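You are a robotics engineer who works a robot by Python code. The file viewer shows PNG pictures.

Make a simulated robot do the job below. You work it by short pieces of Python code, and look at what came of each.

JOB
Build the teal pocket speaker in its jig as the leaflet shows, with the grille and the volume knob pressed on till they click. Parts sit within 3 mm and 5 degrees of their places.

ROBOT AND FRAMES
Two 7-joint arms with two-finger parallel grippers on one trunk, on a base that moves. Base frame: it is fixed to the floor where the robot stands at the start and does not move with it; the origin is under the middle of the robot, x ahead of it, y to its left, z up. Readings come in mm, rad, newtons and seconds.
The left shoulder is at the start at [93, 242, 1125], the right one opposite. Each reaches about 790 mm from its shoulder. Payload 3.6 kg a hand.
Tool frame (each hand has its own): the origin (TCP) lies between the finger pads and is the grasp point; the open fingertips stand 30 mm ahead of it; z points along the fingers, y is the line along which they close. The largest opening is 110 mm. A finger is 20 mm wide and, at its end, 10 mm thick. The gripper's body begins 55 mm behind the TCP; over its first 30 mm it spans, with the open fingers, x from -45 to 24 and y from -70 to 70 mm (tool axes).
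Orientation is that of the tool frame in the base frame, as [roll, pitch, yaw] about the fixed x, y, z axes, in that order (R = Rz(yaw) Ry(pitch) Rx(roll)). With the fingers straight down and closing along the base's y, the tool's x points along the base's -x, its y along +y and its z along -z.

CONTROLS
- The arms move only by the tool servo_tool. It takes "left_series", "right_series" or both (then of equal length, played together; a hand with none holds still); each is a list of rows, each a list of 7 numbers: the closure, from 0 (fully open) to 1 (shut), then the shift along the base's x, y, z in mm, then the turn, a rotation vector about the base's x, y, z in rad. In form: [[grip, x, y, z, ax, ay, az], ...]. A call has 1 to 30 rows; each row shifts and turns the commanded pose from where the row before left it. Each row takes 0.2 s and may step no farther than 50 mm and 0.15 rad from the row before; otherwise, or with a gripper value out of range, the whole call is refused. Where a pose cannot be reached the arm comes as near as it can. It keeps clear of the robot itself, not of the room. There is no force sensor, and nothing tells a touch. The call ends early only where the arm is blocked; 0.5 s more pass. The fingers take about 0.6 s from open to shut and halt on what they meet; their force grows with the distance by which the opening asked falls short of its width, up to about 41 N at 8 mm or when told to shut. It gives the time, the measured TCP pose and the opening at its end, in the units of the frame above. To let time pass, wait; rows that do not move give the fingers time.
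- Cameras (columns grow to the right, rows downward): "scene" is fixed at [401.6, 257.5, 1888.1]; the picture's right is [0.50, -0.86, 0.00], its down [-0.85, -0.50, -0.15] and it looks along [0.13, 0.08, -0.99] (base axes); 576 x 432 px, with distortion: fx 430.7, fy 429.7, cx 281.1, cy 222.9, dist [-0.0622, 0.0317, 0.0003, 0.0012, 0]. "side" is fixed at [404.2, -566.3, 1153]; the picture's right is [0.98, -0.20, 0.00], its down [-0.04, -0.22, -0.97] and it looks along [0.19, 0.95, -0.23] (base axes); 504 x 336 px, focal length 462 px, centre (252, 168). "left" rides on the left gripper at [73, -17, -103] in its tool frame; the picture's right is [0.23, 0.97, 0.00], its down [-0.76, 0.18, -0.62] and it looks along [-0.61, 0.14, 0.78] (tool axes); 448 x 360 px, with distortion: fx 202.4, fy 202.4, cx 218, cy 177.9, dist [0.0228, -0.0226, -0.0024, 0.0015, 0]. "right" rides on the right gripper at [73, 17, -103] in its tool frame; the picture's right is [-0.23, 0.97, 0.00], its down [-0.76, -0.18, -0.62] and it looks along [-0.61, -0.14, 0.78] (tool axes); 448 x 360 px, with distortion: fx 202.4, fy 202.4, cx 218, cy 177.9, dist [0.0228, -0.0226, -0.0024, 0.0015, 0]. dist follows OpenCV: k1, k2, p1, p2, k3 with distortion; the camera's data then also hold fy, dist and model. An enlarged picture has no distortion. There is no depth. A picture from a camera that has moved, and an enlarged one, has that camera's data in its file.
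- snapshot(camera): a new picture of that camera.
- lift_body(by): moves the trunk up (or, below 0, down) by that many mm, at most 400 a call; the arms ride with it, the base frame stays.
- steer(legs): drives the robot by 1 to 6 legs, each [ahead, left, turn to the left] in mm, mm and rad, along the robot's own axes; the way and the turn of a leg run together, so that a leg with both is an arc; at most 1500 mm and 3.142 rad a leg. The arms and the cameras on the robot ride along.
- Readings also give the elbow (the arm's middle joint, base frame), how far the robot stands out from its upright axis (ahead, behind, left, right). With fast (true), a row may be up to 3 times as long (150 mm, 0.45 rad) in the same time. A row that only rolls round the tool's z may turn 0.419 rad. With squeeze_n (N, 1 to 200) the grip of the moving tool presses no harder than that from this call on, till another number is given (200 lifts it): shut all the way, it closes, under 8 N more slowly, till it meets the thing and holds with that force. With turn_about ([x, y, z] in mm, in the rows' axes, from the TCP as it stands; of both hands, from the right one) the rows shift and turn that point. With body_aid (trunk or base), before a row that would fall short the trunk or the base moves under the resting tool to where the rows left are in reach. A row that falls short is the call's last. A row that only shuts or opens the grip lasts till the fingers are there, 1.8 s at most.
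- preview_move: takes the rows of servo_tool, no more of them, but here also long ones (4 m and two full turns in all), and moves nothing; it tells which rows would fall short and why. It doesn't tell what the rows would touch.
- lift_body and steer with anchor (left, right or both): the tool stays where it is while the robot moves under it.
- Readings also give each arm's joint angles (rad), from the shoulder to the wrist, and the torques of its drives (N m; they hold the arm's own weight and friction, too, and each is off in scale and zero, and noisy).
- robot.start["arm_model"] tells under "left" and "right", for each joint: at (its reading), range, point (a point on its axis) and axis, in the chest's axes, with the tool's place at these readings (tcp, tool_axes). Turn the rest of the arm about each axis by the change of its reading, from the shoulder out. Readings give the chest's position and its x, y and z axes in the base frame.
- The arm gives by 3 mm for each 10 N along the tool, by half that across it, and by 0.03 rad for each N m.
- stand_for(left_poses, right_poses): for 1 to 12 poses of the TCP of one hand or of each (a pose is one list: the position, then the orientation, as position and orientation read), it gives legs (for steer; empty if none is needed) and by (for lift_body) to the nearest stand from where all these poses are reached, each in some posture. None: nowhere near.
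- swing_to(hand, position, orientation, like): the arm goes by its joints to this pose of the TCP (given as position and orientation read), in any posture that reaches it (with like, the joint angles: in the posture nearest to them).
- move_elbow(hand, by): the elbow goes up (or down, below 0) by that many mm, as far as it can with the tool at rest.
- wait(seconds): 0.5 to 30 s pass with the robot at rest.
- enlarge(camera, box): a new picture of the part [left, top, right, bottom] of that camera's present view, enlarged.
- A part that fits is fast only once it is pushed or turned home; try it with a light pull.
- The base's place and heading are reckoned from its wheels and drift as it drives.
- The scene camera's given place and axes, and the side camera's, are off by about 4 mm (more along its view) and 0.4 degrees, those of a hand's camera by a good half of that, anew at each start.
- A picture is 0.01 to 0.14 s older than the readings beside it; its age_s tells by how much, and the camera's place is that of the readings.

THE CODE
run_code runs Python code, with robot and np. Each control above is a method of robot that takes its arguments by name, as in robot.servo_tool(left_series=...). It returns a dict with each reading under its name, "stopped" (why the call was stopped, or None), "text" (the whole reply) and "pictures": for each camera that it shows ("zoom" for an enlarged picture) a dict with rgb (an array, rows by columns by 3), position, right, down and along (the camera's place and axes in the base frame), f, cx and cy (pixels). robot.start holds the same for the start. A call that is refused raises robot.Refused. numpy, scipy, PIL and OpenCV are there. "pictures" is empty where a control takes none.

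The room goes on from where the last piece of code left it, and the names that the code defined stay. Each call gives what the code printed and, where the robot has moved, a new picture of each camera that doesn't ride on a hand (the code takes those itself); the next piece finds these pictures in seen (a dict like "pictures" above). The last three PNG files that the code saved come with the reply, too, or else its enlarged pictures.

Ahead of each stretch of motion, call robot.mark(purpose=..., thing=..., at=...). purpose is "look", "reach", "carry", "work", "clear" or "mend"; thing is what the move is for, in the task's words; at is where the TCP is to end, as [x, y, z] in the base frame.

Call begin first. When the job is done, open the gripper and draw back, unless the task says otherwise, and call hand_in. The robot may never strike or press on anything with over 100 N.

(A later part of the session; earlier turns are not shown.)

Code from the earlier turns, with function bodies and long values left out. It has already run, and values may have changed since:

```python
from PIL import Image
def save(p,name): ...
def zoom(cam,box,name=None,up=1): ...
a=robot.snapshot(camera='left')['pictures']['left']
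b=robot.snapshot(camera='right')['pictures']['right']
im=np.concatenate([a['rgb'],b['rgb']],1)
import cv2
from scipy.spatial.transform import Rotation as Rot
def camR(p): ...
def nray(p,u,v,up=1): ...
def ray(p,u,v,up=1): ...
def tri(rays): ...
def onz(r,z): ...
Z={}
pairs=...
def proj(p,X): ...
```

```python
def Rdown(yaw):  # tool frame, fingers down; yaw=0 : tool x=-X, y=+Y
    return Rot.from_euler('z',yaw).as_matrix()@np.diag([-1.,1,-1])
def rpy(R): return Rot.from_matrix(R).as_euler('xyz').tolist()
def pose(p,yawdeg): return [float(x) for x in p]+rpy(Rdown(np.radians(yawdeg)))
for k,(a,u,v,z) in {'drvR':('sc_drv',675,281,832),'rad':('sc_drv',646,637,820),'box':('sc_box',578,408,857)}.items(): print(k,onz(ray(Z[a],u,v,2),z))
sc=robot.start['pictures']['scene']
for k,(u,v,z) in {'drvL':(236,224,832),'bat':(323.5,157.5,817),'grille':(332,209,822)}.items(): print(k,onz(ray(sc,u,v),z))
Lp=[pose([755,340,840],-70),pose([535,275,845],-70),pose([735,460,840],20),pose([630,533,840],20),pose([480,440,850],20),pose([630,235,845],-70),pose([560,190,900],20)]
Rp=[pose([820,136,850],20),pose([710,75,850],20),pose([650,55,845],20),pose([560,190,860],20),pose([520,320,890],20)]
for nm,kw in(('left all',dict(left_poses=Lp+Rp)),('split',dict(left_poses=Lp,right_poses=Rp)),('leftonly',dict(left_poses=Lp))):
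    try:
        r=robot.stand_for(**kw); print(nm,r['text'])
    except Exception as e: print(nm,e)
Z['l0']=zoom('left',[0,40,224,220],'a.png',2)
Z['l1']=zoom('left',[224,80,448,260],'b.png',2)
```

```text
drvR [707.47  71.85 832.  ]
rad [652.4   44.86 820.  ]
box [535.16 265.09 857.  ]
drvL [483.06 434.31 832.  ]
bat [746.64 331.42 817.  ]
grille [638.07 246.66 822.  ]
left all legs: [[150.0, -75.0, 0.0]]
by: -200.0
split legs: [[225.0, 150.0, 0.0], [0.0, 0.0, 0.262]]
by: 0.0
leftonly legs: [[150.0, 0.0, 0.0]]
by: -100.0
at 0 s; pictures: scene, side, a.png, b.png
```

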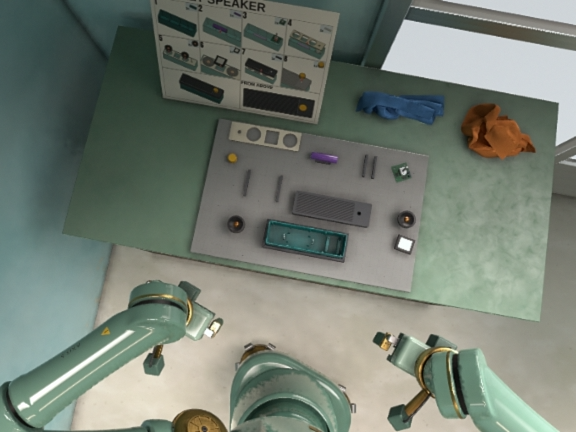

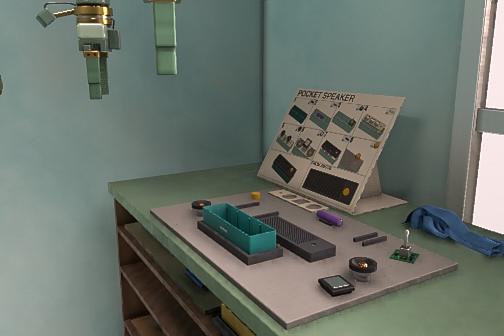

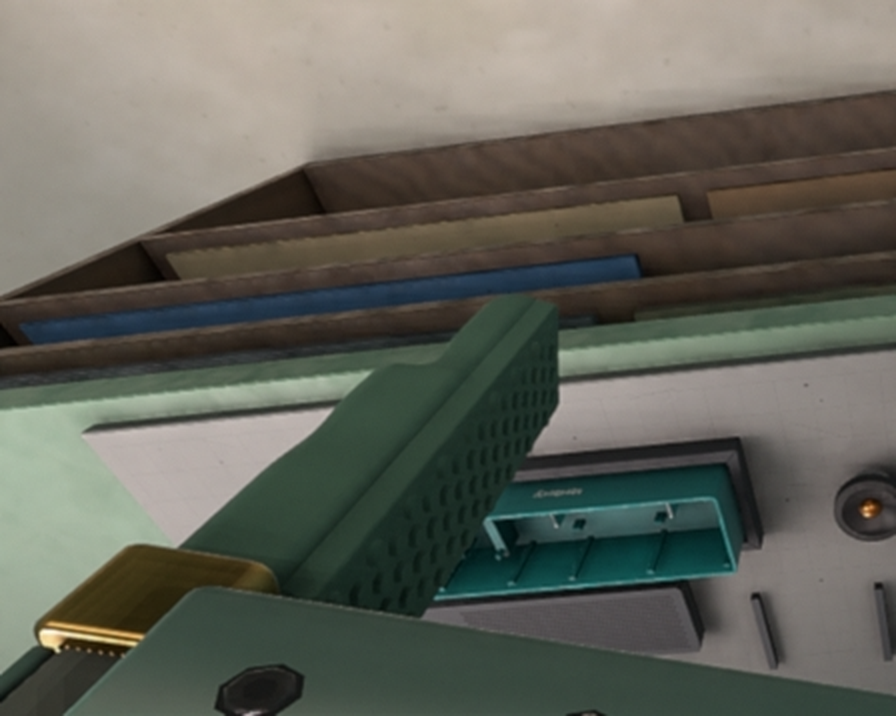

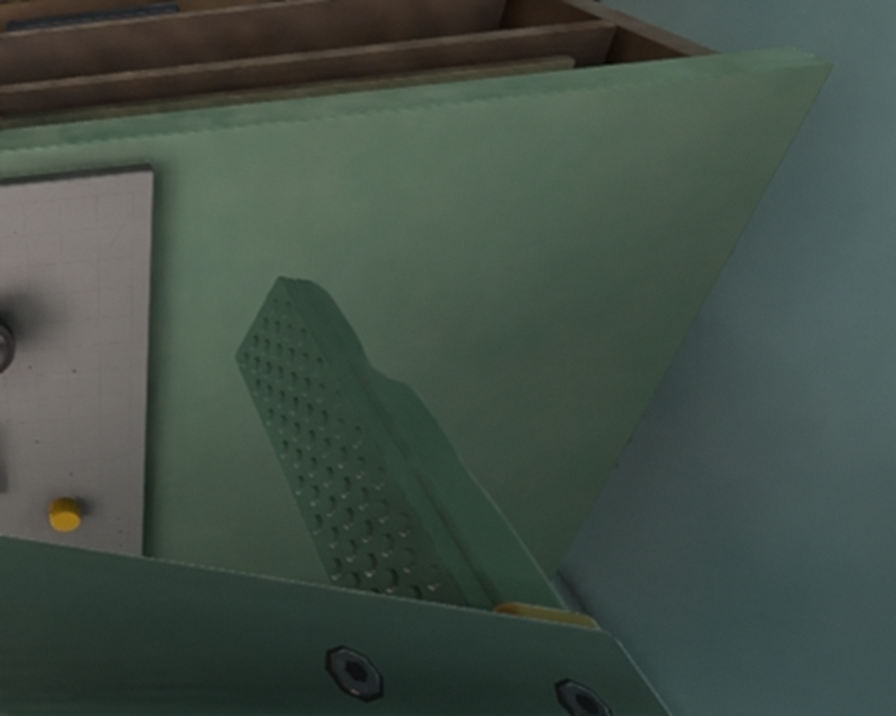

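```python
def toolpose(r,h): return np.array(r[h+'_position'],float),Rot.from_euler('xyz',r[h+'_orientation']).as_matrix()
P,R=toolpose(robot.start,'left')
print('cam in tool',R.T@(Z['l0']['position']-P), R.T@camR(Z['l0']))
for nm,(u,v),xs in [('tipout',(497,297),10.5),('tipin',(557,305),10.5),('tipin far',(558,402),-10.5),('stepin',(438,362),10.5),('stepout',(382,367),11),('mid',(305,437),11),('base',(180,545),11.5),('padbase',(322,600),11.5)]:
    o,d=ray(Z['l0'],u,v,2); o=R.T@(o-P); d=R.T@d
    print(nm,o+d*(xs-o[0])/d[0])
for nm,(u,v),xs in [('tipin',(279,277),10.5),('tipin far',(236,357),-10.5),('tipout',(322,287),10.5),('stepin',(370,367),10.5),('stepout',(410,385),11),('mid',(462,462),11),('base',(565,607),11.5)]:
    o,d=ray(Z['l1'],u,v,2); o=R.T@(o-P); d=R.T@d
    print(nm,o+d*(xs-o[0])/d[0])
for nm,(u,v) in {'edgeL':(62,234),'edgeR':(540,320),'mid':(300,276)}.items(): print(nm,onz(ray(sc,u,v),800))
for nm,(u,v) in {'leafBL':(163,98),'leafBR':(318,124)}.items(): print(nm,onz(ray(sc,u,v),800))
sd=robot.start['pictures']['side']
print(tri([ray(sc,339,13),ray(sd,405,97)]))
```

```text
cam in tool [  74.97  -16.46 -103.36] [[ 0.23 -0.76 -0.61]
 [ 0.97  0.18  0.14]
 [-0.   -0.62  0.78]]
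tipout [ 10.5  -68.12  30.6 ]
tipin [ 10.5  -58.6   32.52]
tipin far [-10.5  -59.34  34.63]
stepin [ 10.5  -67.43   5.16]
stepout [ 11.   -72.78  -0.09]
mid [ 11.   -72.78 -19.46]
base [ 11.5  -72.82 -41.44]
padbase [ 11.5  -57.36 -45.75]
tipin [10.5  59.17 31.44]
tipin far [-10.5   60.21  33.15]
tipout [10.5  68.28 31.12]
stepin [10.5  67.49  4.82]
stepout [11.   72.9   0.81]
mid [ 11.    72.77 -17.7 ]
base [ 11.5   72.69 -43.82]
edgeL [236.08 817.06 800.  ]
edgeR [ 658.73 -346.08  800.  ]
mid [452.85 232.45 800.  ]
leafBL [681.62 789.71 800.  ]
leafBR [825.81 390.53 800.  ]
(array([ 968.16,  440.39, 1065.07]), [np.float64(4.649773318538518), np.float64(4.649773318538551)])
at 0 s; pictures: none, as the robot has not moved
```

```python
AM=robot.start['arm_model']
def fk_chest(h,q):
    m=AM[h]; R=np.eye(3); t=np.zeros(3); pts=[];axs=[]
    for i in range(7):
        a=np.array(m['axis'][i]); a=a/np.linalg.norm(a); p=np.array(m['point'][i])
        pts.append(R@p+t); axs.append(R@a)
        Ri=Rot.from_rotvec(a*(q[i]-m['at'][i])).as_matrix()
        t=t+R@(p-Ri@p); R=R@Ri
    return R@np.array(m['tcp'])+t, R@np.array(m['tool_axes']).T, np.array(pts), np.array(axs)
def chest(r): return np.array(r['chest position']),np.array(r['chest axes']).T
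def fk(h,q,ch):
    p,R,pts,axs=fk_chest(h,q); return ch[0]+ch[1]@p, ch[1]@R, pts@ch[1].T+ch[0], axs@ch[1].T
ch0=chest(robot.start)
for h in('left','right'):
    p,R,pts,axs=fk(h,robot.start[h+'_joint angles'],ch0); print(h,p,R,pts,sep='\n')
for nm,(u,v,z) in {'wheel':(255,345,120),'wheel2':(354,408,120),'base':(268,355,250),'base2':(232,390,250),'base3':(345,395,250),'knee':(290,395,600)}.items(): print(nm,onz(ray(sc,u,v),z))
zoom('scene',[150,300,400,432],'a.png',2)
```

```text
left
[ 289.28  374.18 1112.97]
[[-1.  0.  0.]
 [ 0.  1.  0.]
 [-0.  0. -1.]]
[[  93.43  173.2  1124.99]
 [  93.43  241.2  1124.97]
 [  62.6   309.79 1180.78]
 [  17.35  473.17 1321.46]
 [ 111.73  453.76 1329.2 ]
 [ 288.72  374.06 1303.02]
 [ 288.85  374.11 1248.03]]
right
[ 411.32    2.2  1166.99]
[[-1.  0. -0.]
 [ 0.  1.  0.]
 [ 0.  0. -1.]]
[[  93.43 -174.2  1125.06]
 [  93.51 -242.2  1124.95]
 [ 166.1  -260.69 1181.14]
 [ 340.6  -275.26 1314.84]
 [ 378.75 -190.17 1340.27]
 [ 411.71    2.12 1357.  ]
 [ 411.67    2.12 1302.03]]
wheel [155.47 235.51 120.  ]
wheel2 [ 140.98 -225.29  120.  ]
base [166.58 177.23 250.  ]
base2 [ -8.5  227.79 250.  ]
base3 [ 183.99 -138.83  250.  ]
knee [151.35  82.88 600.  ]
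at 0 s; pictures: a.png
```

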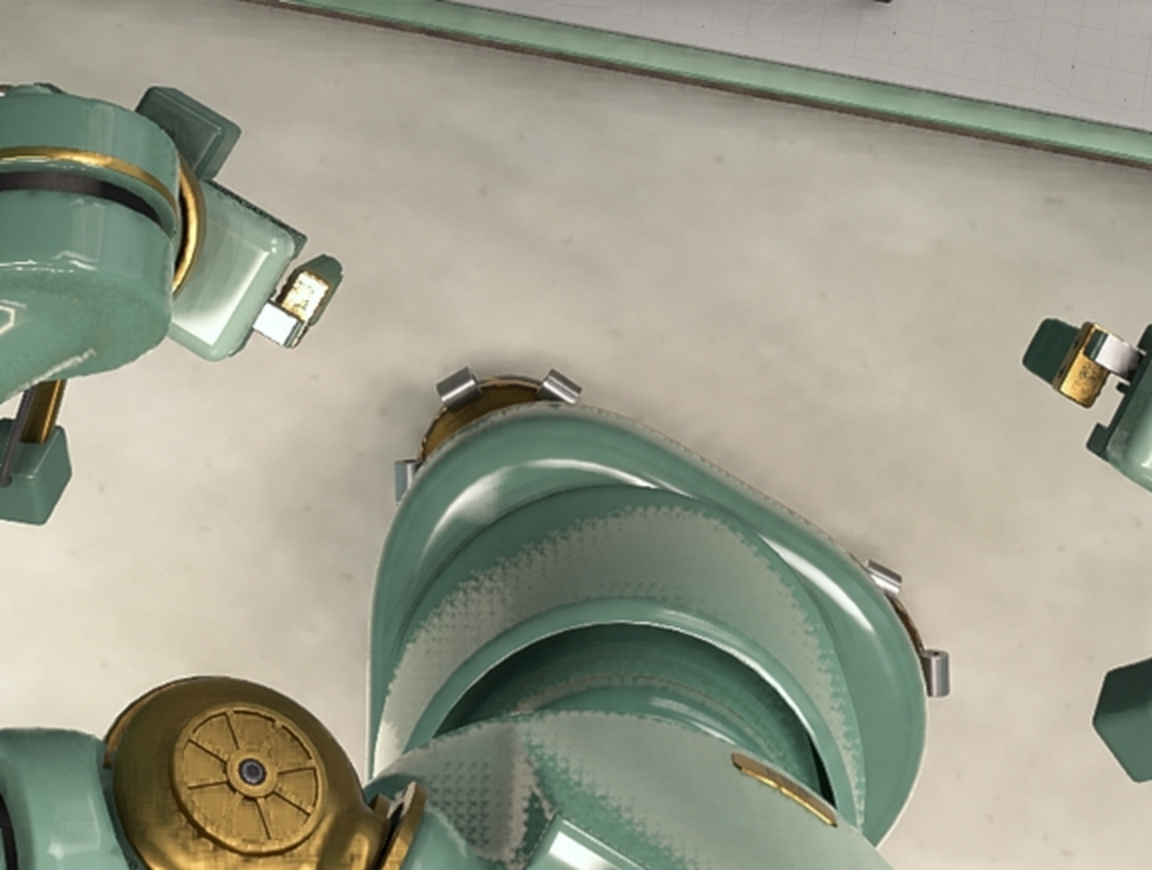

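```python
TH=np.radians(20); U=np.array([np.cos(TH),np.sin(TH),0]); V=np.array([-np.sin(TH),np.cos(TH),0]); ZZ=np.array([0,0,1.])
def uv(X): X=np.asarray(X); return np.array([X@U,X@V,X[2]])
for px in [(108,262),(90,330),(75,398)]: print('wall',uv(onz(ray(sc,*px),0)))
print('table left end',uv(onz(ray(sc,62,234),800)),uv(onz(ray(sc,118,26),800)))
def ik_path(h,q,ch,targets,verbose=True):
    lim=np.array(AM[h]['range']); q=np.array(q,float); out=[]
    for nm,p1,y1 in targets:
        p0,R0,_,_=fk(h,q,ch); 
        y0=ik_path.yaw; n=40; worst=0
        for s in np.linspace(0,1,n+1)[1:]:
            pt=p0+(np.array(p1)-p0)*s; Rt=Rdown(np.radians(y0+(y1-y0)*s))
            for it in range(8):
                p,R,pts,axs=fk(h,q,ch)
                e=np.r_[(pt-p)/300,Rot.from_matrix(Rt@R.T).as_rotvec()]
                J=np.vstack([np.cross(axs,p-pts).T/300,axs.T])
                Ji=J.T@np.linalg.inv(J@J.T+1e-4*np.eye(6))
                g=0.002*(1/np.maximum(q-lim[:,0],.05)**2-1/np.maximum(lim[:,1]-q,.05)**2)
                dq=Ji@e+np.clip((np.eye(7)-Ji@J)@g,-.01,.01)*(it<4)
                q=np.clip(q+np.clip(dq,-.1,.1),lim[:,0],lim[:,1])
            worst=max(worst,np.linalg.norm(e)*300)
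        ik_path.yaw=y1
        if verbose: print(f'{nm:10s} yaw {y1:5.0f} err {worst:6.1f} q',q,'elbow',pts[3].round(0))
    return q
ik_path.yaw=0
print('right'); ik_path('right',robot.start['right_joint angles'],ch0,[('bat',[580,6,850],-90),('box',[358,30,850],-90),('pcb',[582,-203,860],-64),('pcbbox',[358,-50,860],-90),('drv',[454,-224,850],0),('drvbox',[358,-12,880],0),('rad',[393,-231,850],-8),('radbox',[358,36,880],0),('gr',[449,-36,850],-90),('grbox',[358,16,880],-90)])
ik_path.yaw=0
print('right+'); ik_path('right',robot.start['right_joint angles'],ch0,[('bat',[580,6,850],90),('box',[358,30,850],90),('pcb',[582,-203,860],26),('pcbbox',[358,-50,860],0)])
ik_path.yaw=0
print('left'); ik_path('left',robot.start['left_joint angles'],ch0,[('bat',[580,6,850],-90),('box',[358,30,850],-90),('baf',[615,170,850],0),('bafbox',[358,16,890],-180),('drv',[367,193,850],-90),('drvbox',[358,85,880],-90),('gr',[449,-36,850],-90),('grbox',[358,16,880],-90),('knob',[539,235,850],0),('knobbox',[358,-50,900],0)]);
```

```text
wall [443.19 878.53   0.  ]
wall [141.1  888.94   0.  ]
wall [-148.49  887.48    0.  ]
table left end [501.29 687.05 800.  ] [1101.18  684.42  800.  ]
right
bat        yaw   -90 err    0.0 q [ 1.71  0.01 -1.78  1.02 -2.    1.62 -1.05] elbow [ 405. -217. 1099.]
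box        yaw   -90 err    0.0 q [ 1.72  0.11 -1.8   1.94 -2.2   1.64 -0.22] elbow [ 406. -249. 1100.]
pcb        yaw   -64 err    0.0 q [ 1.82  0.57 -1.88  1.41 -1.94  1.54 -1.65] elbow [ 372. -386. 1127.]
pcbbox     yaw   -90 err    0.0 q [ 1.71  0.39 -1.78  2.16 -2.27  1.7  -0.29] elbow [ 392. -333. 1100.]
drv        yaw     0 err    0.0 q [ 1.9   0.85 -2.02  2.01 -2.06  1.44 -2.4 ] elbow [ 319. -459. 1141.]
drvbox     yaw     0 err    0.0 q [ 1.82  0.25 -1.79  2.08 -2.13  1.63 -1.8 ] elbow [ 403. -292. 1130.]
rad        yaw    -8 err    0.0 q [ 1.83  0.99 -1.96  2.25 -2.21  1.53 -2.16] elbow [ 289. -487. 1125.]
radbox     yaw     0 err    0.0 q [ 1.79  0.1  -1.76  1.94 -2.13  1.66 -1.8 ] elbow [ 407. -244. 1124.]
gr         yaw   -90 err    0.0 q [ 1.67  0.33 -1.72  1.8  -2.22  1.7  -0.6 ] elbow [ 396. -316. 1089.]
grbox      yaw   -90 err    0.0 q [ 1.77  0.17 -1.74  2.   -2.17  1.7  -0.25] elbow [ 406. -266. 1117.]
right+
bat        yaw    90 err  342.7 q [ 1.87 -0.05 -2.11  1.02 -1.57  1.39 -3.  ] elbow [ 404. -200. 1140.]
box        yaw    90 err  333.8 q [ 2.2  -0.11 -2.21  1.94 -1.59  0.94 -3.  ] elbow [ 381. -184. 1234.]
pcb        yaw    26 err   52.5 q [ 2.02  0.47 -2.23  1.41 -1.59  1.27 -3.  ] elbow [ 378. -364. 1176.]
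pcbbox     yaw     0 err   40.4 q [ 1.87  0.34 -1.93  2.16 -2.11  1.49 -1.76] elbow [ 396. -322. 1143.]
left
bat        yaw   -90 err  257.3 q [-1.15  2.57  1.18  1.38  2.14 -1.41  0.01] elbow [ 366.  389. 1172.]
box        yaw   -90 err  140.4 q [-1.15  2.57  1.17  2.17  1.86 -1.41  0.71] elbow [ 366.  389. 1172.]
baf        yaw     0 err  120.7 q [-1.15  2.57  1.02  1.24  2.26 -1.35  1.13] elbow [ 366.  390. 1168.]
bafbox     yaw  -180 err  139.3 q [-1.15  2.57  1.29  2.16  2.   -1.52 -0.83] elbow [ 366.  388. 1175.]
drv        yaw   -90 err   14.5 q [-0.98  2.42  0.79  2.33  1.74 -1.18  0.29] elbow [ 331.  432. 1199.]
drvbox     yaw   -90 err   48.0 q [-1.15  2.57  1.19  2.26  1.93 -1.46  0.62] elbow [ 366.  389. 1173.]
gr         yaw   -90 err  235.1 q [-1.15  2.57  1.22  1.81  1.98 -1.42  0.49] elbow [ 366.  388. 1174.]
grbox      yaw   -90 err  143.6 q [-1.15  2.57  1.26  2.16  1.96 -1.5   0.74] elbow [ 366.  388. 1175.]
knob       yaw     0 err   14.7 q [-1.09  2.5   0.89  1.63  2.13 -1.23  1.2 ] elbow [ 353.  409. 1178.]
knobbox    yaw     0 err  222.8 q [-1.15  2.57  1.35  2.08  2.05 -1.56  2.42] elbow [ 366.  387. 1177.]
at 0 s; pictures: none, as the robot has not moved
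```

```python
def rel(u,v,z,bu=238,bv=250): return [u-bu,v-bv,z]
ik_path.yaw=0
ik_path('right',robot.start['right_joint angles'],ch0,[('batup',rel(815,56,920),-90),('bat',rel(815,56,840),-90),('boxup',rel(593,85,930),-90),('box',rel(593,85,848),-90),('pcb',rel(817,-153,850),-64),('pcbbox',rel(593,0,860),-90),('baf',rel(850,218,838),0),('bafup',rel(850,218,900),0),('bafbox',rel(593,62,890),-180),('drv',rel(602,243,850),-90),('drvbox',rel(593,135,885),-90),('drvR',rel(689,-174,850),0),('drvbox',rel(593,38,885),0),('rad',rel(628,-181,845),-8),('radbox',rel(593,86,885),0),('gr',rel(684,14,842),-90),('grbox',rel(593,66,885),-90),('knob',rel(774,285,842),-90),('knobbox',rel(593,0,900),-90)]);
Z['r0']=zoom('right',[200,10,448,210],'a.png',2)
```

```text
batup      yaw   -90 err    0.0 q [ 1.88  0.59 -1.78  1.46 -2.    1.72 -1.24] elbow [ 368. -391. 1147.]
bat        yaw   -90 err    0.0 q [ 1.71  0.57 -1.77  1.41 -2.06  1.58 -1.19] elbow [ 371. -385. 1100.]
boxup      yaw   -90 err    0.0 q [ 1.86  0.83 -1.69  2.4  -2.13  1.8  -0.57] elbow [ 325. -452. 1142.]
box        yaw   -90 err    0.0 q [ 1.7   0.8  -1.84  2.35 -2.34  1.66 -0.49] elbow [ 329. -447. 1099.]
pcb        yaw   -64 err    0.0 q [ 1.75  0.91 -1.81  1.27 -1.97  1.56 -2.14] elbow [ 307. -471. 1112.]
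pcbbox     yaw   -90 err    0.0 q [ 1.62  1.14 -1.71  2.4  -2.35  1.72 -0.82] elbow [ 246. -514. 1097.]
baf        yaw     0 err    0.0 q [ 1.71  0.03 -1.84  0.88 -1.91  1.57 -2.76] elbow [ 405. -222. 1097.]
bafup      yaw     0 err    0.0 q [ 1.87  0.04 -1.91  0.95 -1.78  1.62 -2.77] elbow [ 406. -228. 1143.]
bafbox     yaw  -180 err    0.0 q [ 1.65  0.92 -1.62  2.41 -2.32  1.85  0.91] elbow [ 304. -472. 1097.]
drv        yaw   -90 err    0.0 q [ 1.78  0.22 -1.86  2.02 -2.16  1.56 -0.21] elbow [ 404. -283. 1118.]
drvbox     yaw   -90 err    0.0 q [ 1.88  0.6  -1.87  2.32 -2.15  1.6  -0.33] elbow [ 366. -396. 1144.]
drvR       yaw     0 err    7.5 q [ 2.06  1.29 -2.19  1.84 -2.    1.44 -3.  ] elbow [ 203. -535. 1140.]
drvbox     yaw     0 err    0.0 q [ 1.87  0.99 -1.88  2.42 -2.21  1.65 -2.2 ] elbow [ 288. -487. 1134.]
rad        yaw    -8 err    0.0 q [ 1.78  1.51 -1.88  2.05 -2.17  1.55 -2.9 ] elbow [ 140. -552. 1116.]
radbox     yaw     0 err    0.0 q [ 1.74  0.82 -1.74  2.38 -2.27  1.75 -2.11] elbow [ 328. -450. 1113.]
gr         yaw   -90 err    0.0 q [ 1.57  0.95 -1.64  2.04 -2.3   1.7  -0.98] elbow [ 295. -478. 1082.]
grbox      yaw   -90 err    0.0 q [ 1.69  0.9  -1.69  2.4  -2.3   1.8  -0.62] elbow [ 309. -468. 1104.]
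knob       yaw   -90 err    0.0 q [ 1.68  0.01 -1.74  1.19 -2.09  1.64 -0.88] elbow [ 404. -216. 1089.]
knobbox    yaw   -90 err    0.0 q [ 1.88  1.15 -1.83  2.43 -2.2   1.72 -0.81] elbow [ 247. -515. 1133.]
at 0 s; pictures: a.png
```

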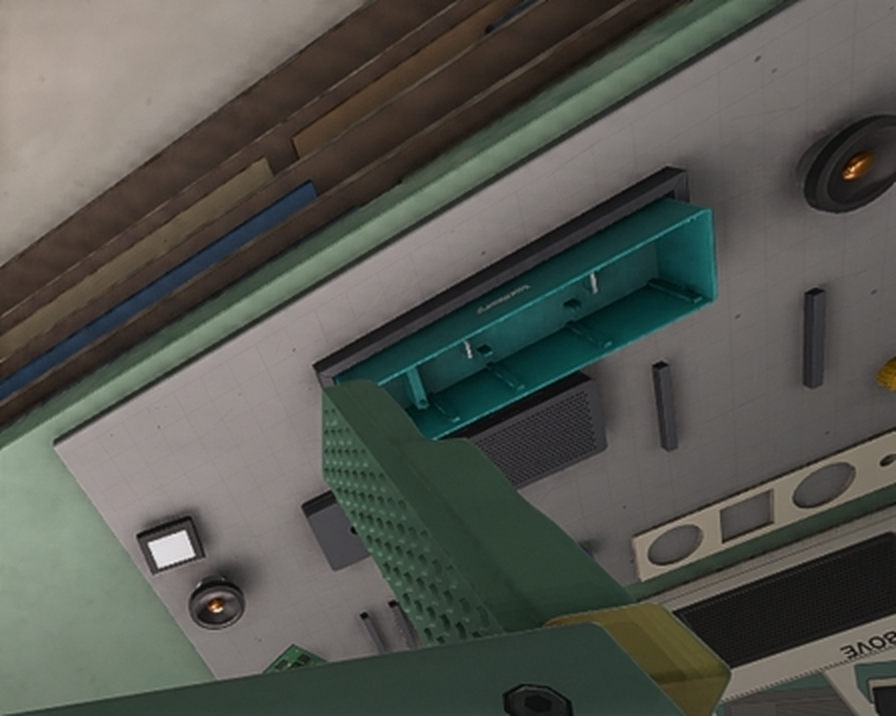

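```python
Z['l0all']=zoom('left',[0,60,224,240])
robot.mark(purpose='reach',thing='battery',at=[747,331,900])
r=robot.steer(legs=[[175,301,0.346]])
print(r['text']); last=r
s=robot.snapshot(camera='right')['pictures']['right']
Image.fromarray(s['rgb'].astype(np.uint8)).resize((1344,1080),Image.LANCZOS).save('a.png')
```

```text
time: 2.7
left_position: [266.0, 769.8, 1112.4]
left_orientation: [3.141, 0.001, -2.803]
left_gripper_width: 109.7
left_joint angles: [0.712, 2.321, -0.175, 2.313, 2.862, -1.724, 0.949]
left_joint torques: [0.83, 5.38, 3.29, -3.26, -0.03, -0.01, 0.08]
left_elbow: [-22.9, 772.8, 1320.8]
right_position: [506.0, 460.4, 1166.7]
right_orientation: [-3.14, -0.001, -2.801]
right_gripper_width: 109.9
right_joint angles: [2.436, 0.199, -1.606, 1.583, -1.602, 2.035, -2.421]
right_joint torques: [11.78, 2.51, 6.27, -3.52, 0.06, -0.15, 0.01]
right_elbow: [534.8, 175.4, 1316.3]
trunk travel left (down, up): [-242.0, 521.0]
robot x, y, heading: [119.1, 318.7, 0.34]
stands out: [470.0, 305.0, 550.0, 331.0]
chest position: [188.4, 344.0, 1129.2]
chest axes: [[0.9227, 0.3268, -0.2046], [-0.3338, 0.9427, 0.0005], [0.1931, 0.0678, 0.9788]]
at 3 s; pictures: scene, side, a.png
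```

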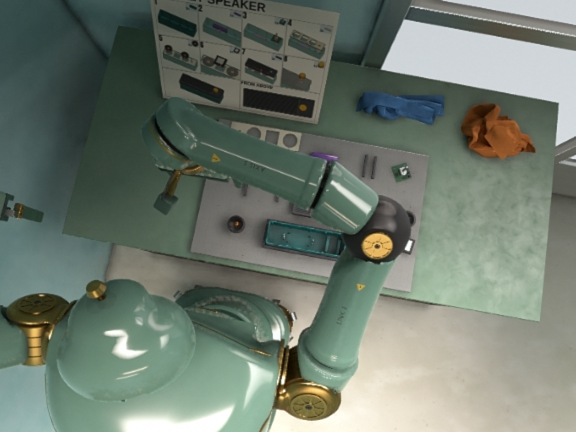

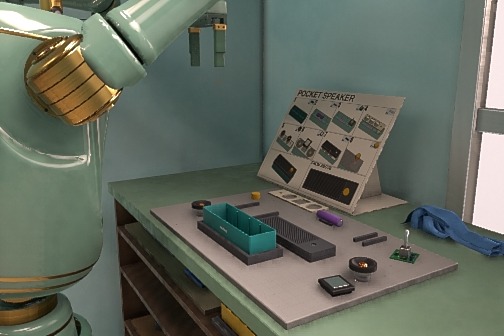

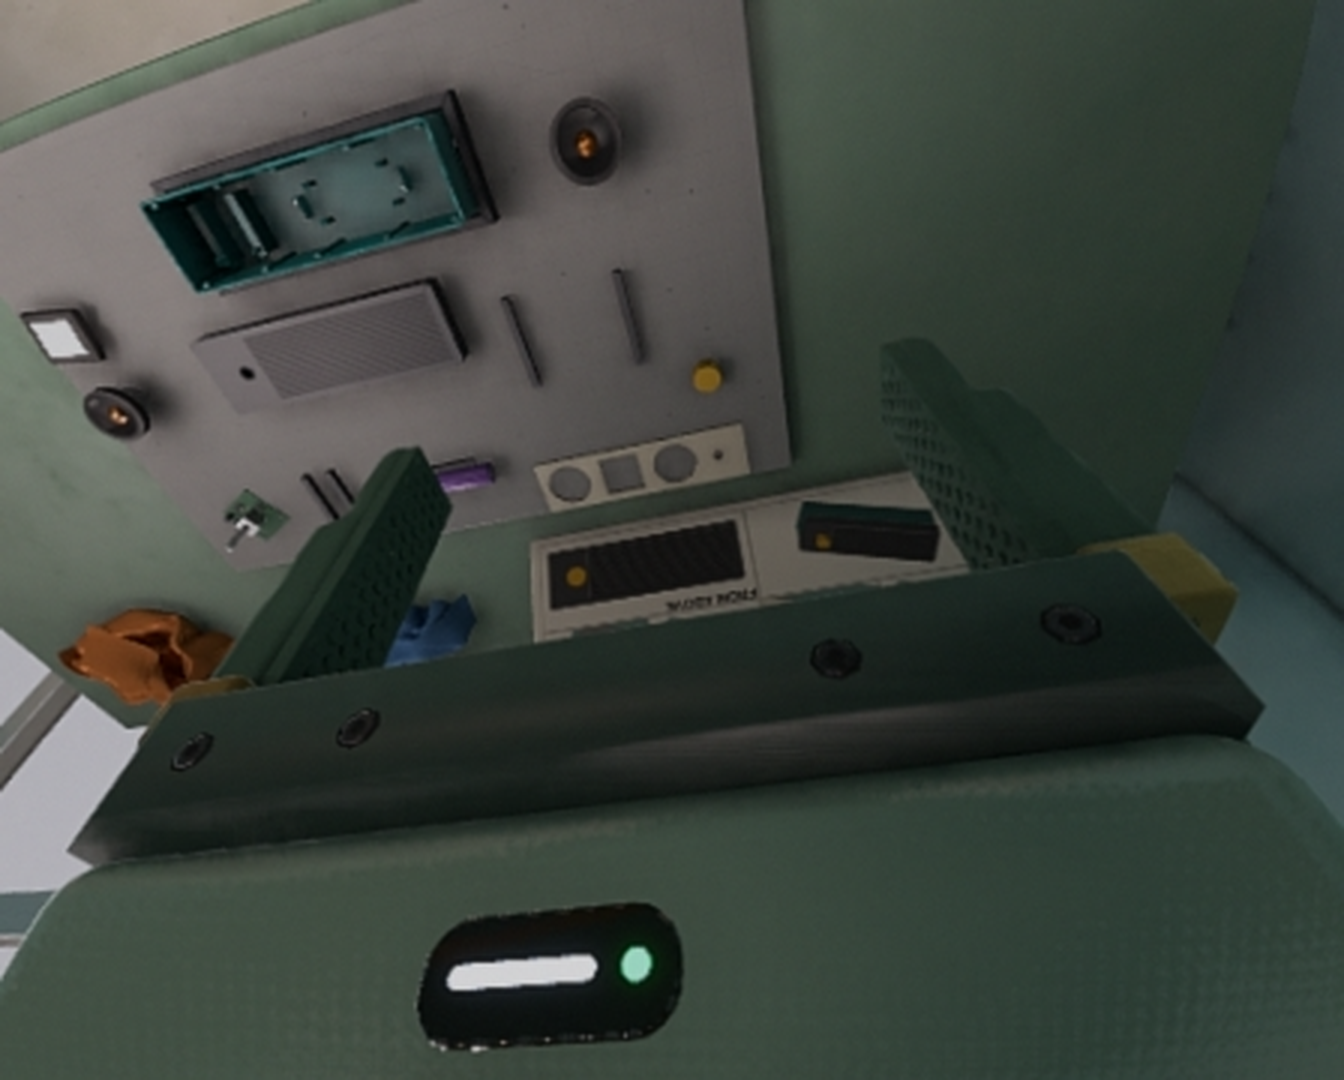

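```python
import time
SZ={'scene':(576,432),'side':(504,336),'left':(448,360),'right':(448,360)}
def mosaic(cam,box,mag=6):
    W,H=SZ[cam]; tw,th=W/mag,H/mag
    l,t,r_,b=box
    nx=max(1,int(np.ceil((r_-l-tw)/(tw*0.9)))+1); ny=max(1,int(np.ceil((b-t-th)/(th*0.9)))+1)
    xs=np.linspace(l,max(l,r_-tw),nx); ys=np.linspace(t,max(t,b-th),ny); tiles=[]
    for y in ys:
        for x in xs:
            x=min(x,W-tw); y=min(y,H-th)
            rr=robot.enlarge(camera=cam,box=[float(x),float(y),float(x+tw),float(y+th)]); tiles.append(rr['pictures']['zoom'])
    f=float(np.round(np.median([p['f'] for p in tiles])))
    x0=min(-p['cx']/p['f'] for p in tiles); x1=max((p['rgb'].shape[1]-p['cx'])/p['f'] for p in tiles)
    y0=min(-p['cy']/p['f'] for p in tiles); y1=max((p['rgb'].shape[0]-p['cy'])/p['f'] for p in tiles)
    cx,cy=float(np.round(-x0*f)),float(np.round(-y0*f)); w,h=int((x1-x0)*f),int((y1-y0)*f)
    acc=np.zeros((h,w,3),np.float32); wt=np.zeros((h,w),np.float32)
    for p in tiles:
        s=f/p['f']; M=np.array([[s,0,cx-s*(p['cx']-0.5)],[0,s,cy-s*(p['cy']-0.5)]])
        hh,ww=p['rgb'].shape[:2]
        m=np.minimum.outer(np.minimum(np.arange(hh)+.1,hh-.9-np.arange(hh)),np.minimum(np.arange(ww)+.1,ww-.9-np.arange(ww))).astype(np.float32)
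        a=cv2.warpAffine(p['rgb'].astype(np.float32),M,(w,h),flags=cv2.INTER_CUBIC,borderMode=cv2.BORDER_REPLICATE); mm=cv2.warpAffine(m,M,(w,h))
        acc+=a*mm[...,None]; wt+=mm
    p=tiles[0]
    return dict(rgb=np.clip(acc/np.maximum(wt,1e-6)[...,None],0,255).astype(np.uint8),f=f,cx=cx,cy=cy,position=p['position'],right=p['right'],down=p['down'],along=p['along'],cam=cam,n=len(tiles))
def show(p,name,crop=None,up=1,gam=1.0):
    a=p['rgb'] if isinstance(p,dict) else p
    if crop: a=a[crop[1]:crop[3],crop[0]:crop[2]]
    if gam!=1: a=(255*(a/255.)**gam)
    im=Image.fromarray(a.astype(np.uint8))
    if up!=1: im=im.resize((int(im.width*up),int(im.height*up)),Image.LANCZOS)
    im.save(name)
t0=time.time()
M={}
M['h1']=mosaic('right',[0,0,280,200]); M['h1']['read']=last
print(time.time()-t0,M['h1']['n'],M['h1']['rgb'].shape,M['h1']['f'])
M['sd1']=mosaic('side',[145,180,465,334]); M['sc1']=mosaic('scene',[185,110,435,295])
print(time.time()-t0)
show(M['h1'],'a.png',gam=.75); show(M['sd1'],'b.png',gam=.8); show(M['sc1'],'c.png')
P,R=toolpose(last,'right'); print('cam in tool',R.T@(M['h1']['position']-P), (R.T@camR(M['h1'])).round(4).tolist())
print(fk('right',last['right_joint angles'],chest(last))[0])
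```

```text
18.103928089141846 20 (1261, 1753, 3) 1209.0
40.57970666885376
cam in tool [  73.47   17.35 -104.65] [[-0.2267, -0.762, -0.6067], [0.974, -0.1796, -0.1383], [-0.0036, -0.6222, 0.7828]]
[ 505.14  458.75 1167.81]
at 3 s; pictures: a.png, b.png, c.png
```

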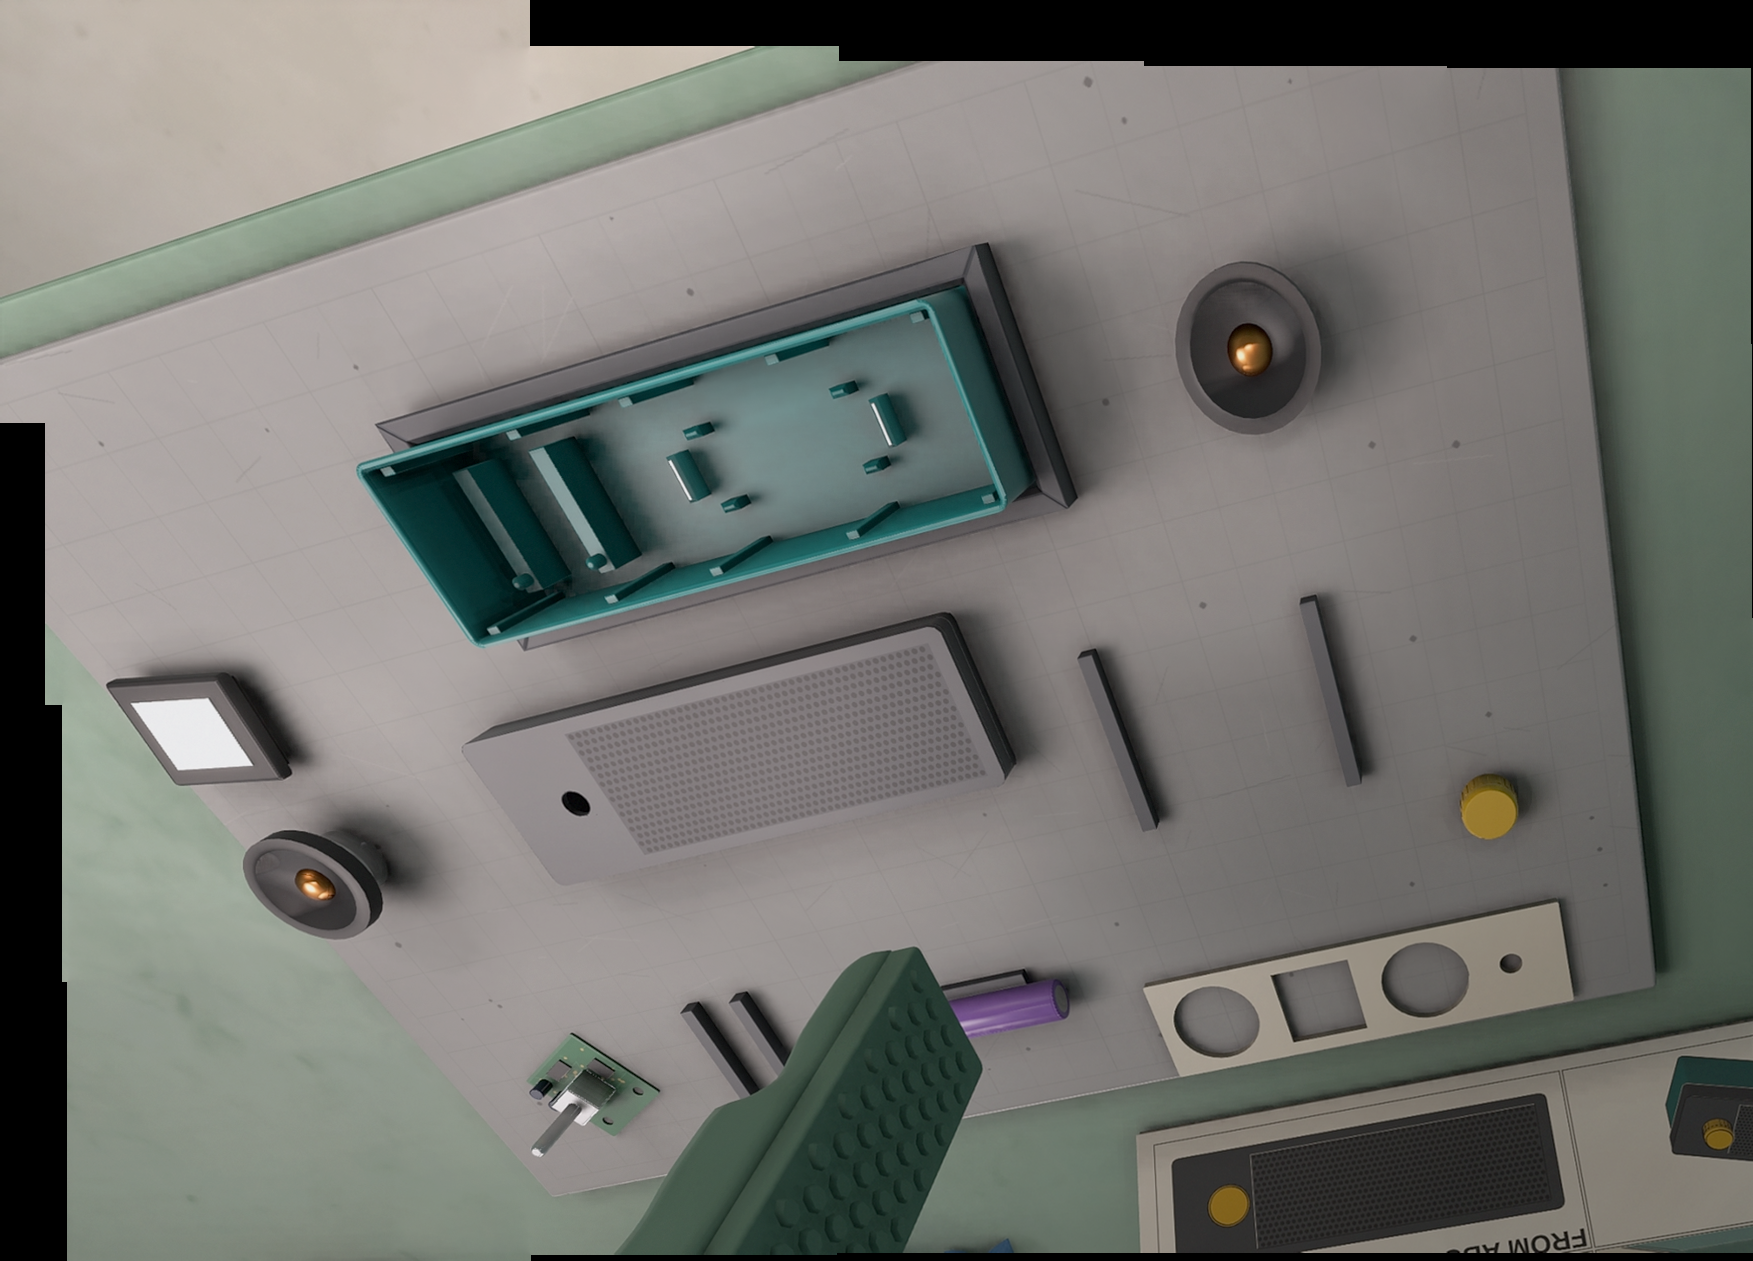

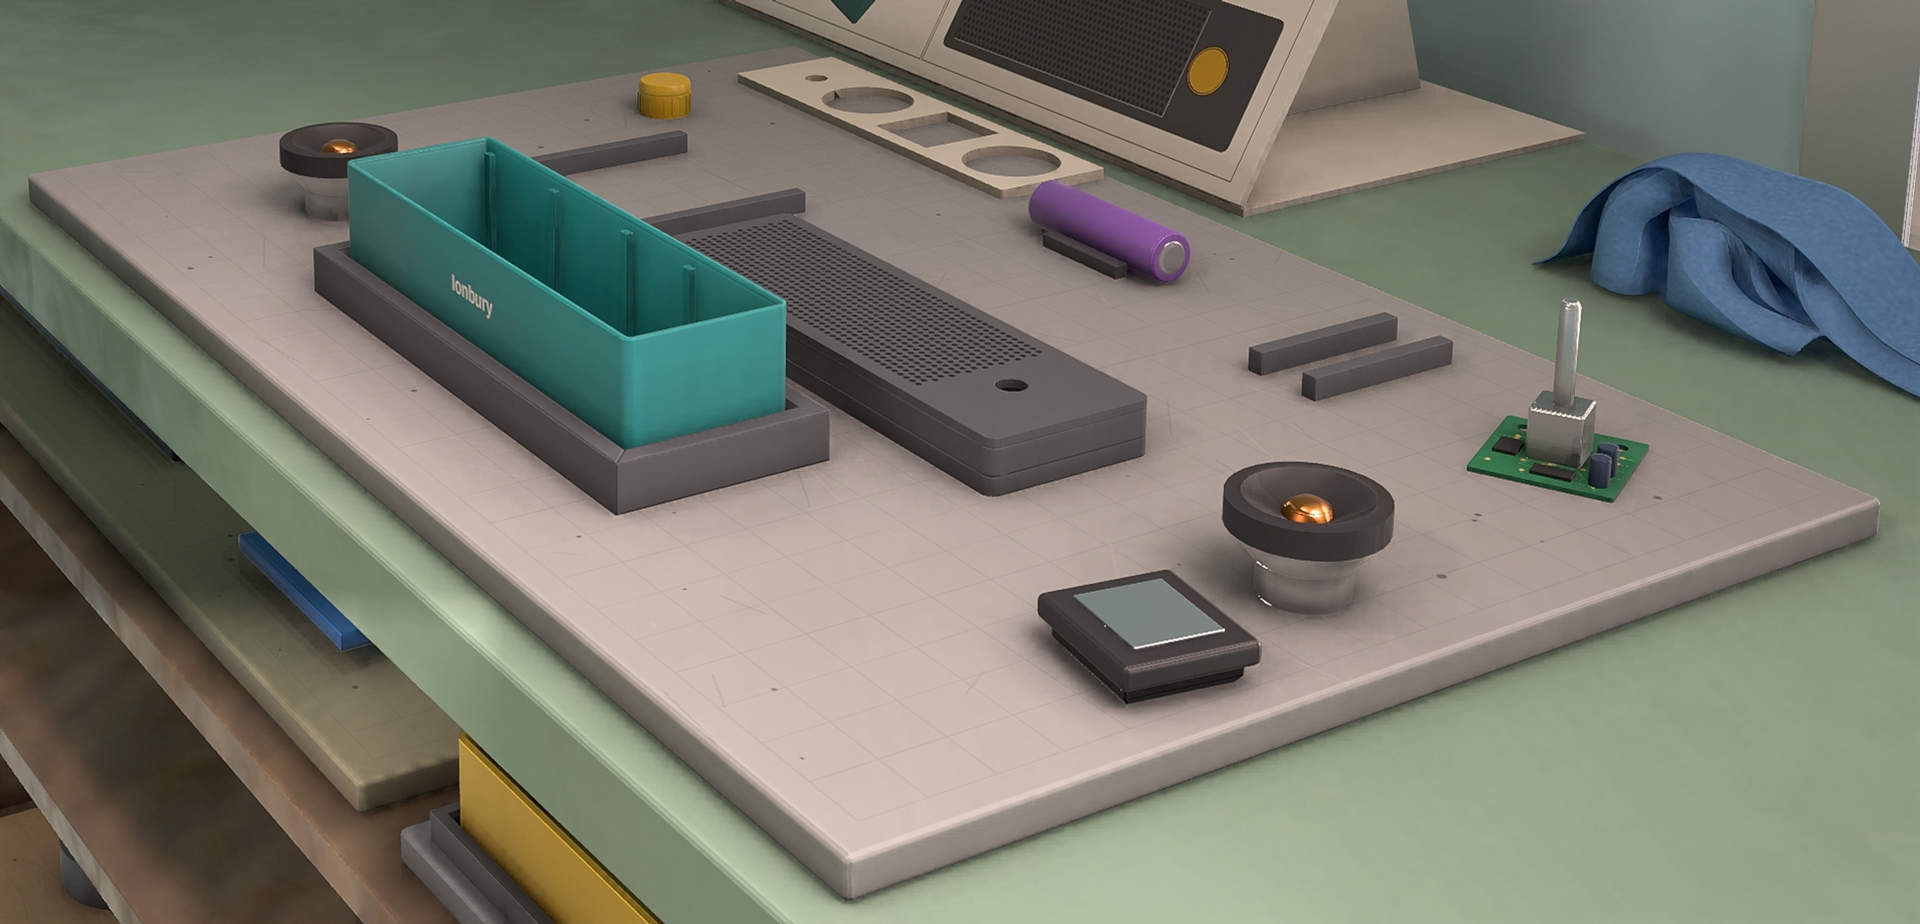

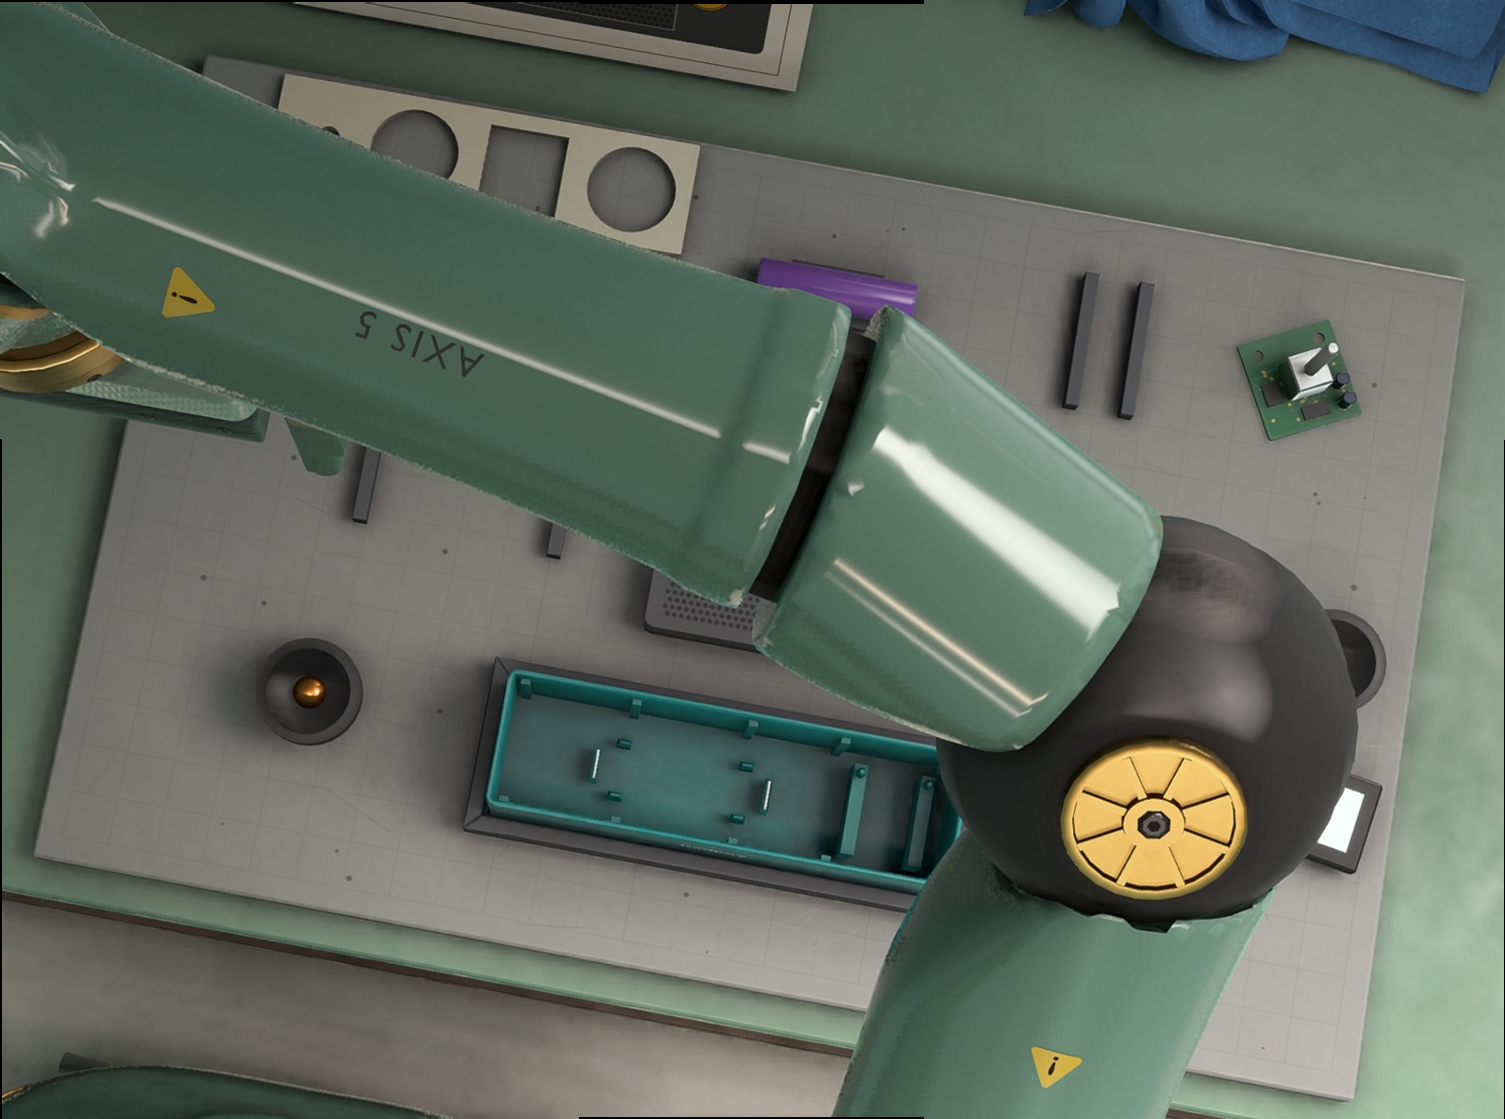

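```python
from scipy import ndimage as ndi
def ortho(p,z,ur,vr,res=0.25):
    # picture of plane z; rows: u descending, cols: v descending (as seen from the robot)
    us=np.arange(ur[1],ur[0],-res); vs=np.arange(vr[1],vr[0],-res)
    X=us[:,None,None]*U+vs[None,:,None]*V+ZZ*z
    q=proj(p,X.reshape(-1,3)).reshape(len(us),len(vs),2).astype(np.float32)
    return cv2.remap(p['rgb'],q[...,0],q[...,1],cv2.INTER_CUBIC),us,vs
def spots(p,z=808,ur=(505,885),vr=(-215,345),res=0.25,thr=0.075):
    im,us,vs=ortho(p,z,ur,vr,res); im=im.astype(np.float32); g=im.mean(2)
    g1=ndi.gaussian_filter(g,1.5); bg=cv2.medianBlur(g.astype(np.uint8),31).astype(np.float32); bg=ndi.gaussian_filter(bg,3)
    d=(bg-g1)/np.maximum(bg,25)
    sat=ndi.gaussian_filter((im.max(2)-im.min(2))/np.maximum(g,10),3)
    lab,n=ndi.label(d>thr); out=[]
    for i,sl in enumerate(ndi.find_objects(lab)):
        h=sl[0].stop-sl[0].start; w=sl[1].stop-sl[1].start
        if max(h,w)>22 or min(h,w)<3 or max(h,w)>1.9*min(h,w): continue
        cy,cx=(sl[0].start+sl[0].stop)//2,(sl[1].start+sl[1].stop)//2
        if cy<22 or cx<22 or cy>len(us)-23 or cx>len(vs)-23: continue
        yy,xx=np.mgrid[-20:21,-20:21]; rr=np.hypot(yy,xx); r0=max(h,w)/2+3
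        D=d[cy-20:cy+21,cx-20:cx+21]; G=g1[cy-20:cy+21,cx-20:cx+21]
        ring=(rr>r0+1)&(rr<r0+7)
        if G[ring].std()/G[ring].mean()>0.035 or sat[cy,cx]>0.3 or G[ring].mean()<45: continue
        wgt=np.maximum(D-0.4*D[rr<r0].max(),0)*(rr<r0)
        y=cy+(wgt*yy).sum()/wgt.sum(); x=cx+(wgt*xx).sum()/wgt.sum()
        X=(us[0]-y*res)*U+(vs[0]-x*res)*V+ZZ*z
        out.append((proj(p,X)[0],uv(X)[:2],np.sqrt(h*w)*res))
    return out
for k in('sc_box','sc_pcb','sc_drv','sc_baf'):
    q=dict(Z[k]); q['cx']-=.5; q['cy']-=.5; q['cam']='scene'; M[k]=q
S={k:spots(M[k]) for k in M}
for k in S:
    print(k,len(S[k])); print([ (round(s[1][0],1),round(s[1][1],1),round(s[2],1)) for s in S[k]].__repr__().replace('np.float64',''))
```

```text
h1 24
[((836.9), (40.9), (2.4)), ((815.8), (313.5), (2.1)), ((798.9), (313.3), (2.6)), ((796.1), (233.9), (2.5)), ((784.7), (105.3), (2.2)), ((784.2), (311.8), (2.1)), ((760.3), (-204.0), (1.2)), ((758.2), (-182.6), (2.4)), ((754.5), (-184.6), (1.9)), ((732.4), (278.7), (2.7)), ((724.6), (71.6), (1.6)), ((720.1), (-204.2), (3.0)), ((697.8), (256.5), (3.0)), ((668.2), (184.4), (2.9)), ((638.9), (284.8), (3.0)), ((632.4), (257.0), (2.6)), ((540.7), (-103.0), (1.2)), ((540.1), (57.4), (2.4)), ((536.0), (256.3), (1.2)), ((532.9), (206.3), (1.8)), ((532.4), (-60.6), (1.8)), ((531.0), (-160.7), (1.9)), ((522.3), (199.2), (2.9)), ((517.8), (44.8), (1.1))]
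sd1 22
[((859.5), (28.1), (2.4)), ((857.6), (35.1), (1.6)), ((829.4), (331.1), (2.6)), ((825.2), (-186.3), (3.0)), ((809.6), (251.0), (3.1)), ((798.3), (122.0), (2.8)), ((773.9), (-188.7), (1.6)), ((771.8), (-167.2), (2.6)), ((768.1), (-169.3), (2.1)), ((745.5), (295.3), (3.2)), ((733.5), (-189.2), (3.2)), ((710.7), (272.9), (3.4)), ((703.6), (-95.0), (1.2)), ((552.9), (-88.4), (1.5)), ((552.2), (72.5), (2.4)), ((548.1), (271.6), (1.2)), ((545.0), (221.6), (2.2)), ((544.6), (-45.8), (2.0)), ((543.2), (-146.4), (2.0)), ((534.3), (214.3), (3.0)), ((530.3), (-177.3), (1.4)), ((529.9), (59.6), (1.2))]
sc1 18
[((851.3), (29.4), (1.9)), ((849.4), (36.1), (1.2)), ((842.8), (58.6), (2.5)), ((817.9), (-182.3), (2.7)), ((767.6), (-184.7), (1.2)), ((765.4), (-163.5), (2.5)), ((761.7), (-165.6), (1.9)), ((727.8), (-185.2), (3.1)), ((674.8), (200.2), (3.0)), ((645.4), (299.8), (3.0)), ((639.0), (272.2), (2.6)), ((586.7), (-45.7), (1.2)), ((548.1), (73.5), (2.4)), ((543.2), (271.0), (1.2)), ((540.4), (221.3), (2.0)), ((530.0), (214.2), (2.9)), ((527.6), (-173.6), (1.4)), ((526.0), (60.8), (1.0))]
sc_box 3
[((548.2), (73.6), (2.4)), ((541.1), (-43.4), (2.0)), ((526.1), (61.0), (1.0))]
sc_pcb 5
[((817.8), (-182.4), (2.7)), ((767.4), (-184.8), (1.2)), ((765.3), (-163.6), (2.4)), ((761.6), (-165.7), (2.0)), ((724.9), (-34.1), (1.0))]
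sc_drv 2
[((727.8), (-185.2), (3.2)), ((698.0), (-92.2), (1.2))]
sc_baf 5
[((820.8), (329.0), (2.1)), ((803.9), (328.7), (2.5)), ((801.6), (250.0), (2.6)), ((790.8), (122.3), (2.4)), ((738.2), (294.1), (2.9))]
at 3 s; pictures: none, as the robot has not moved
```

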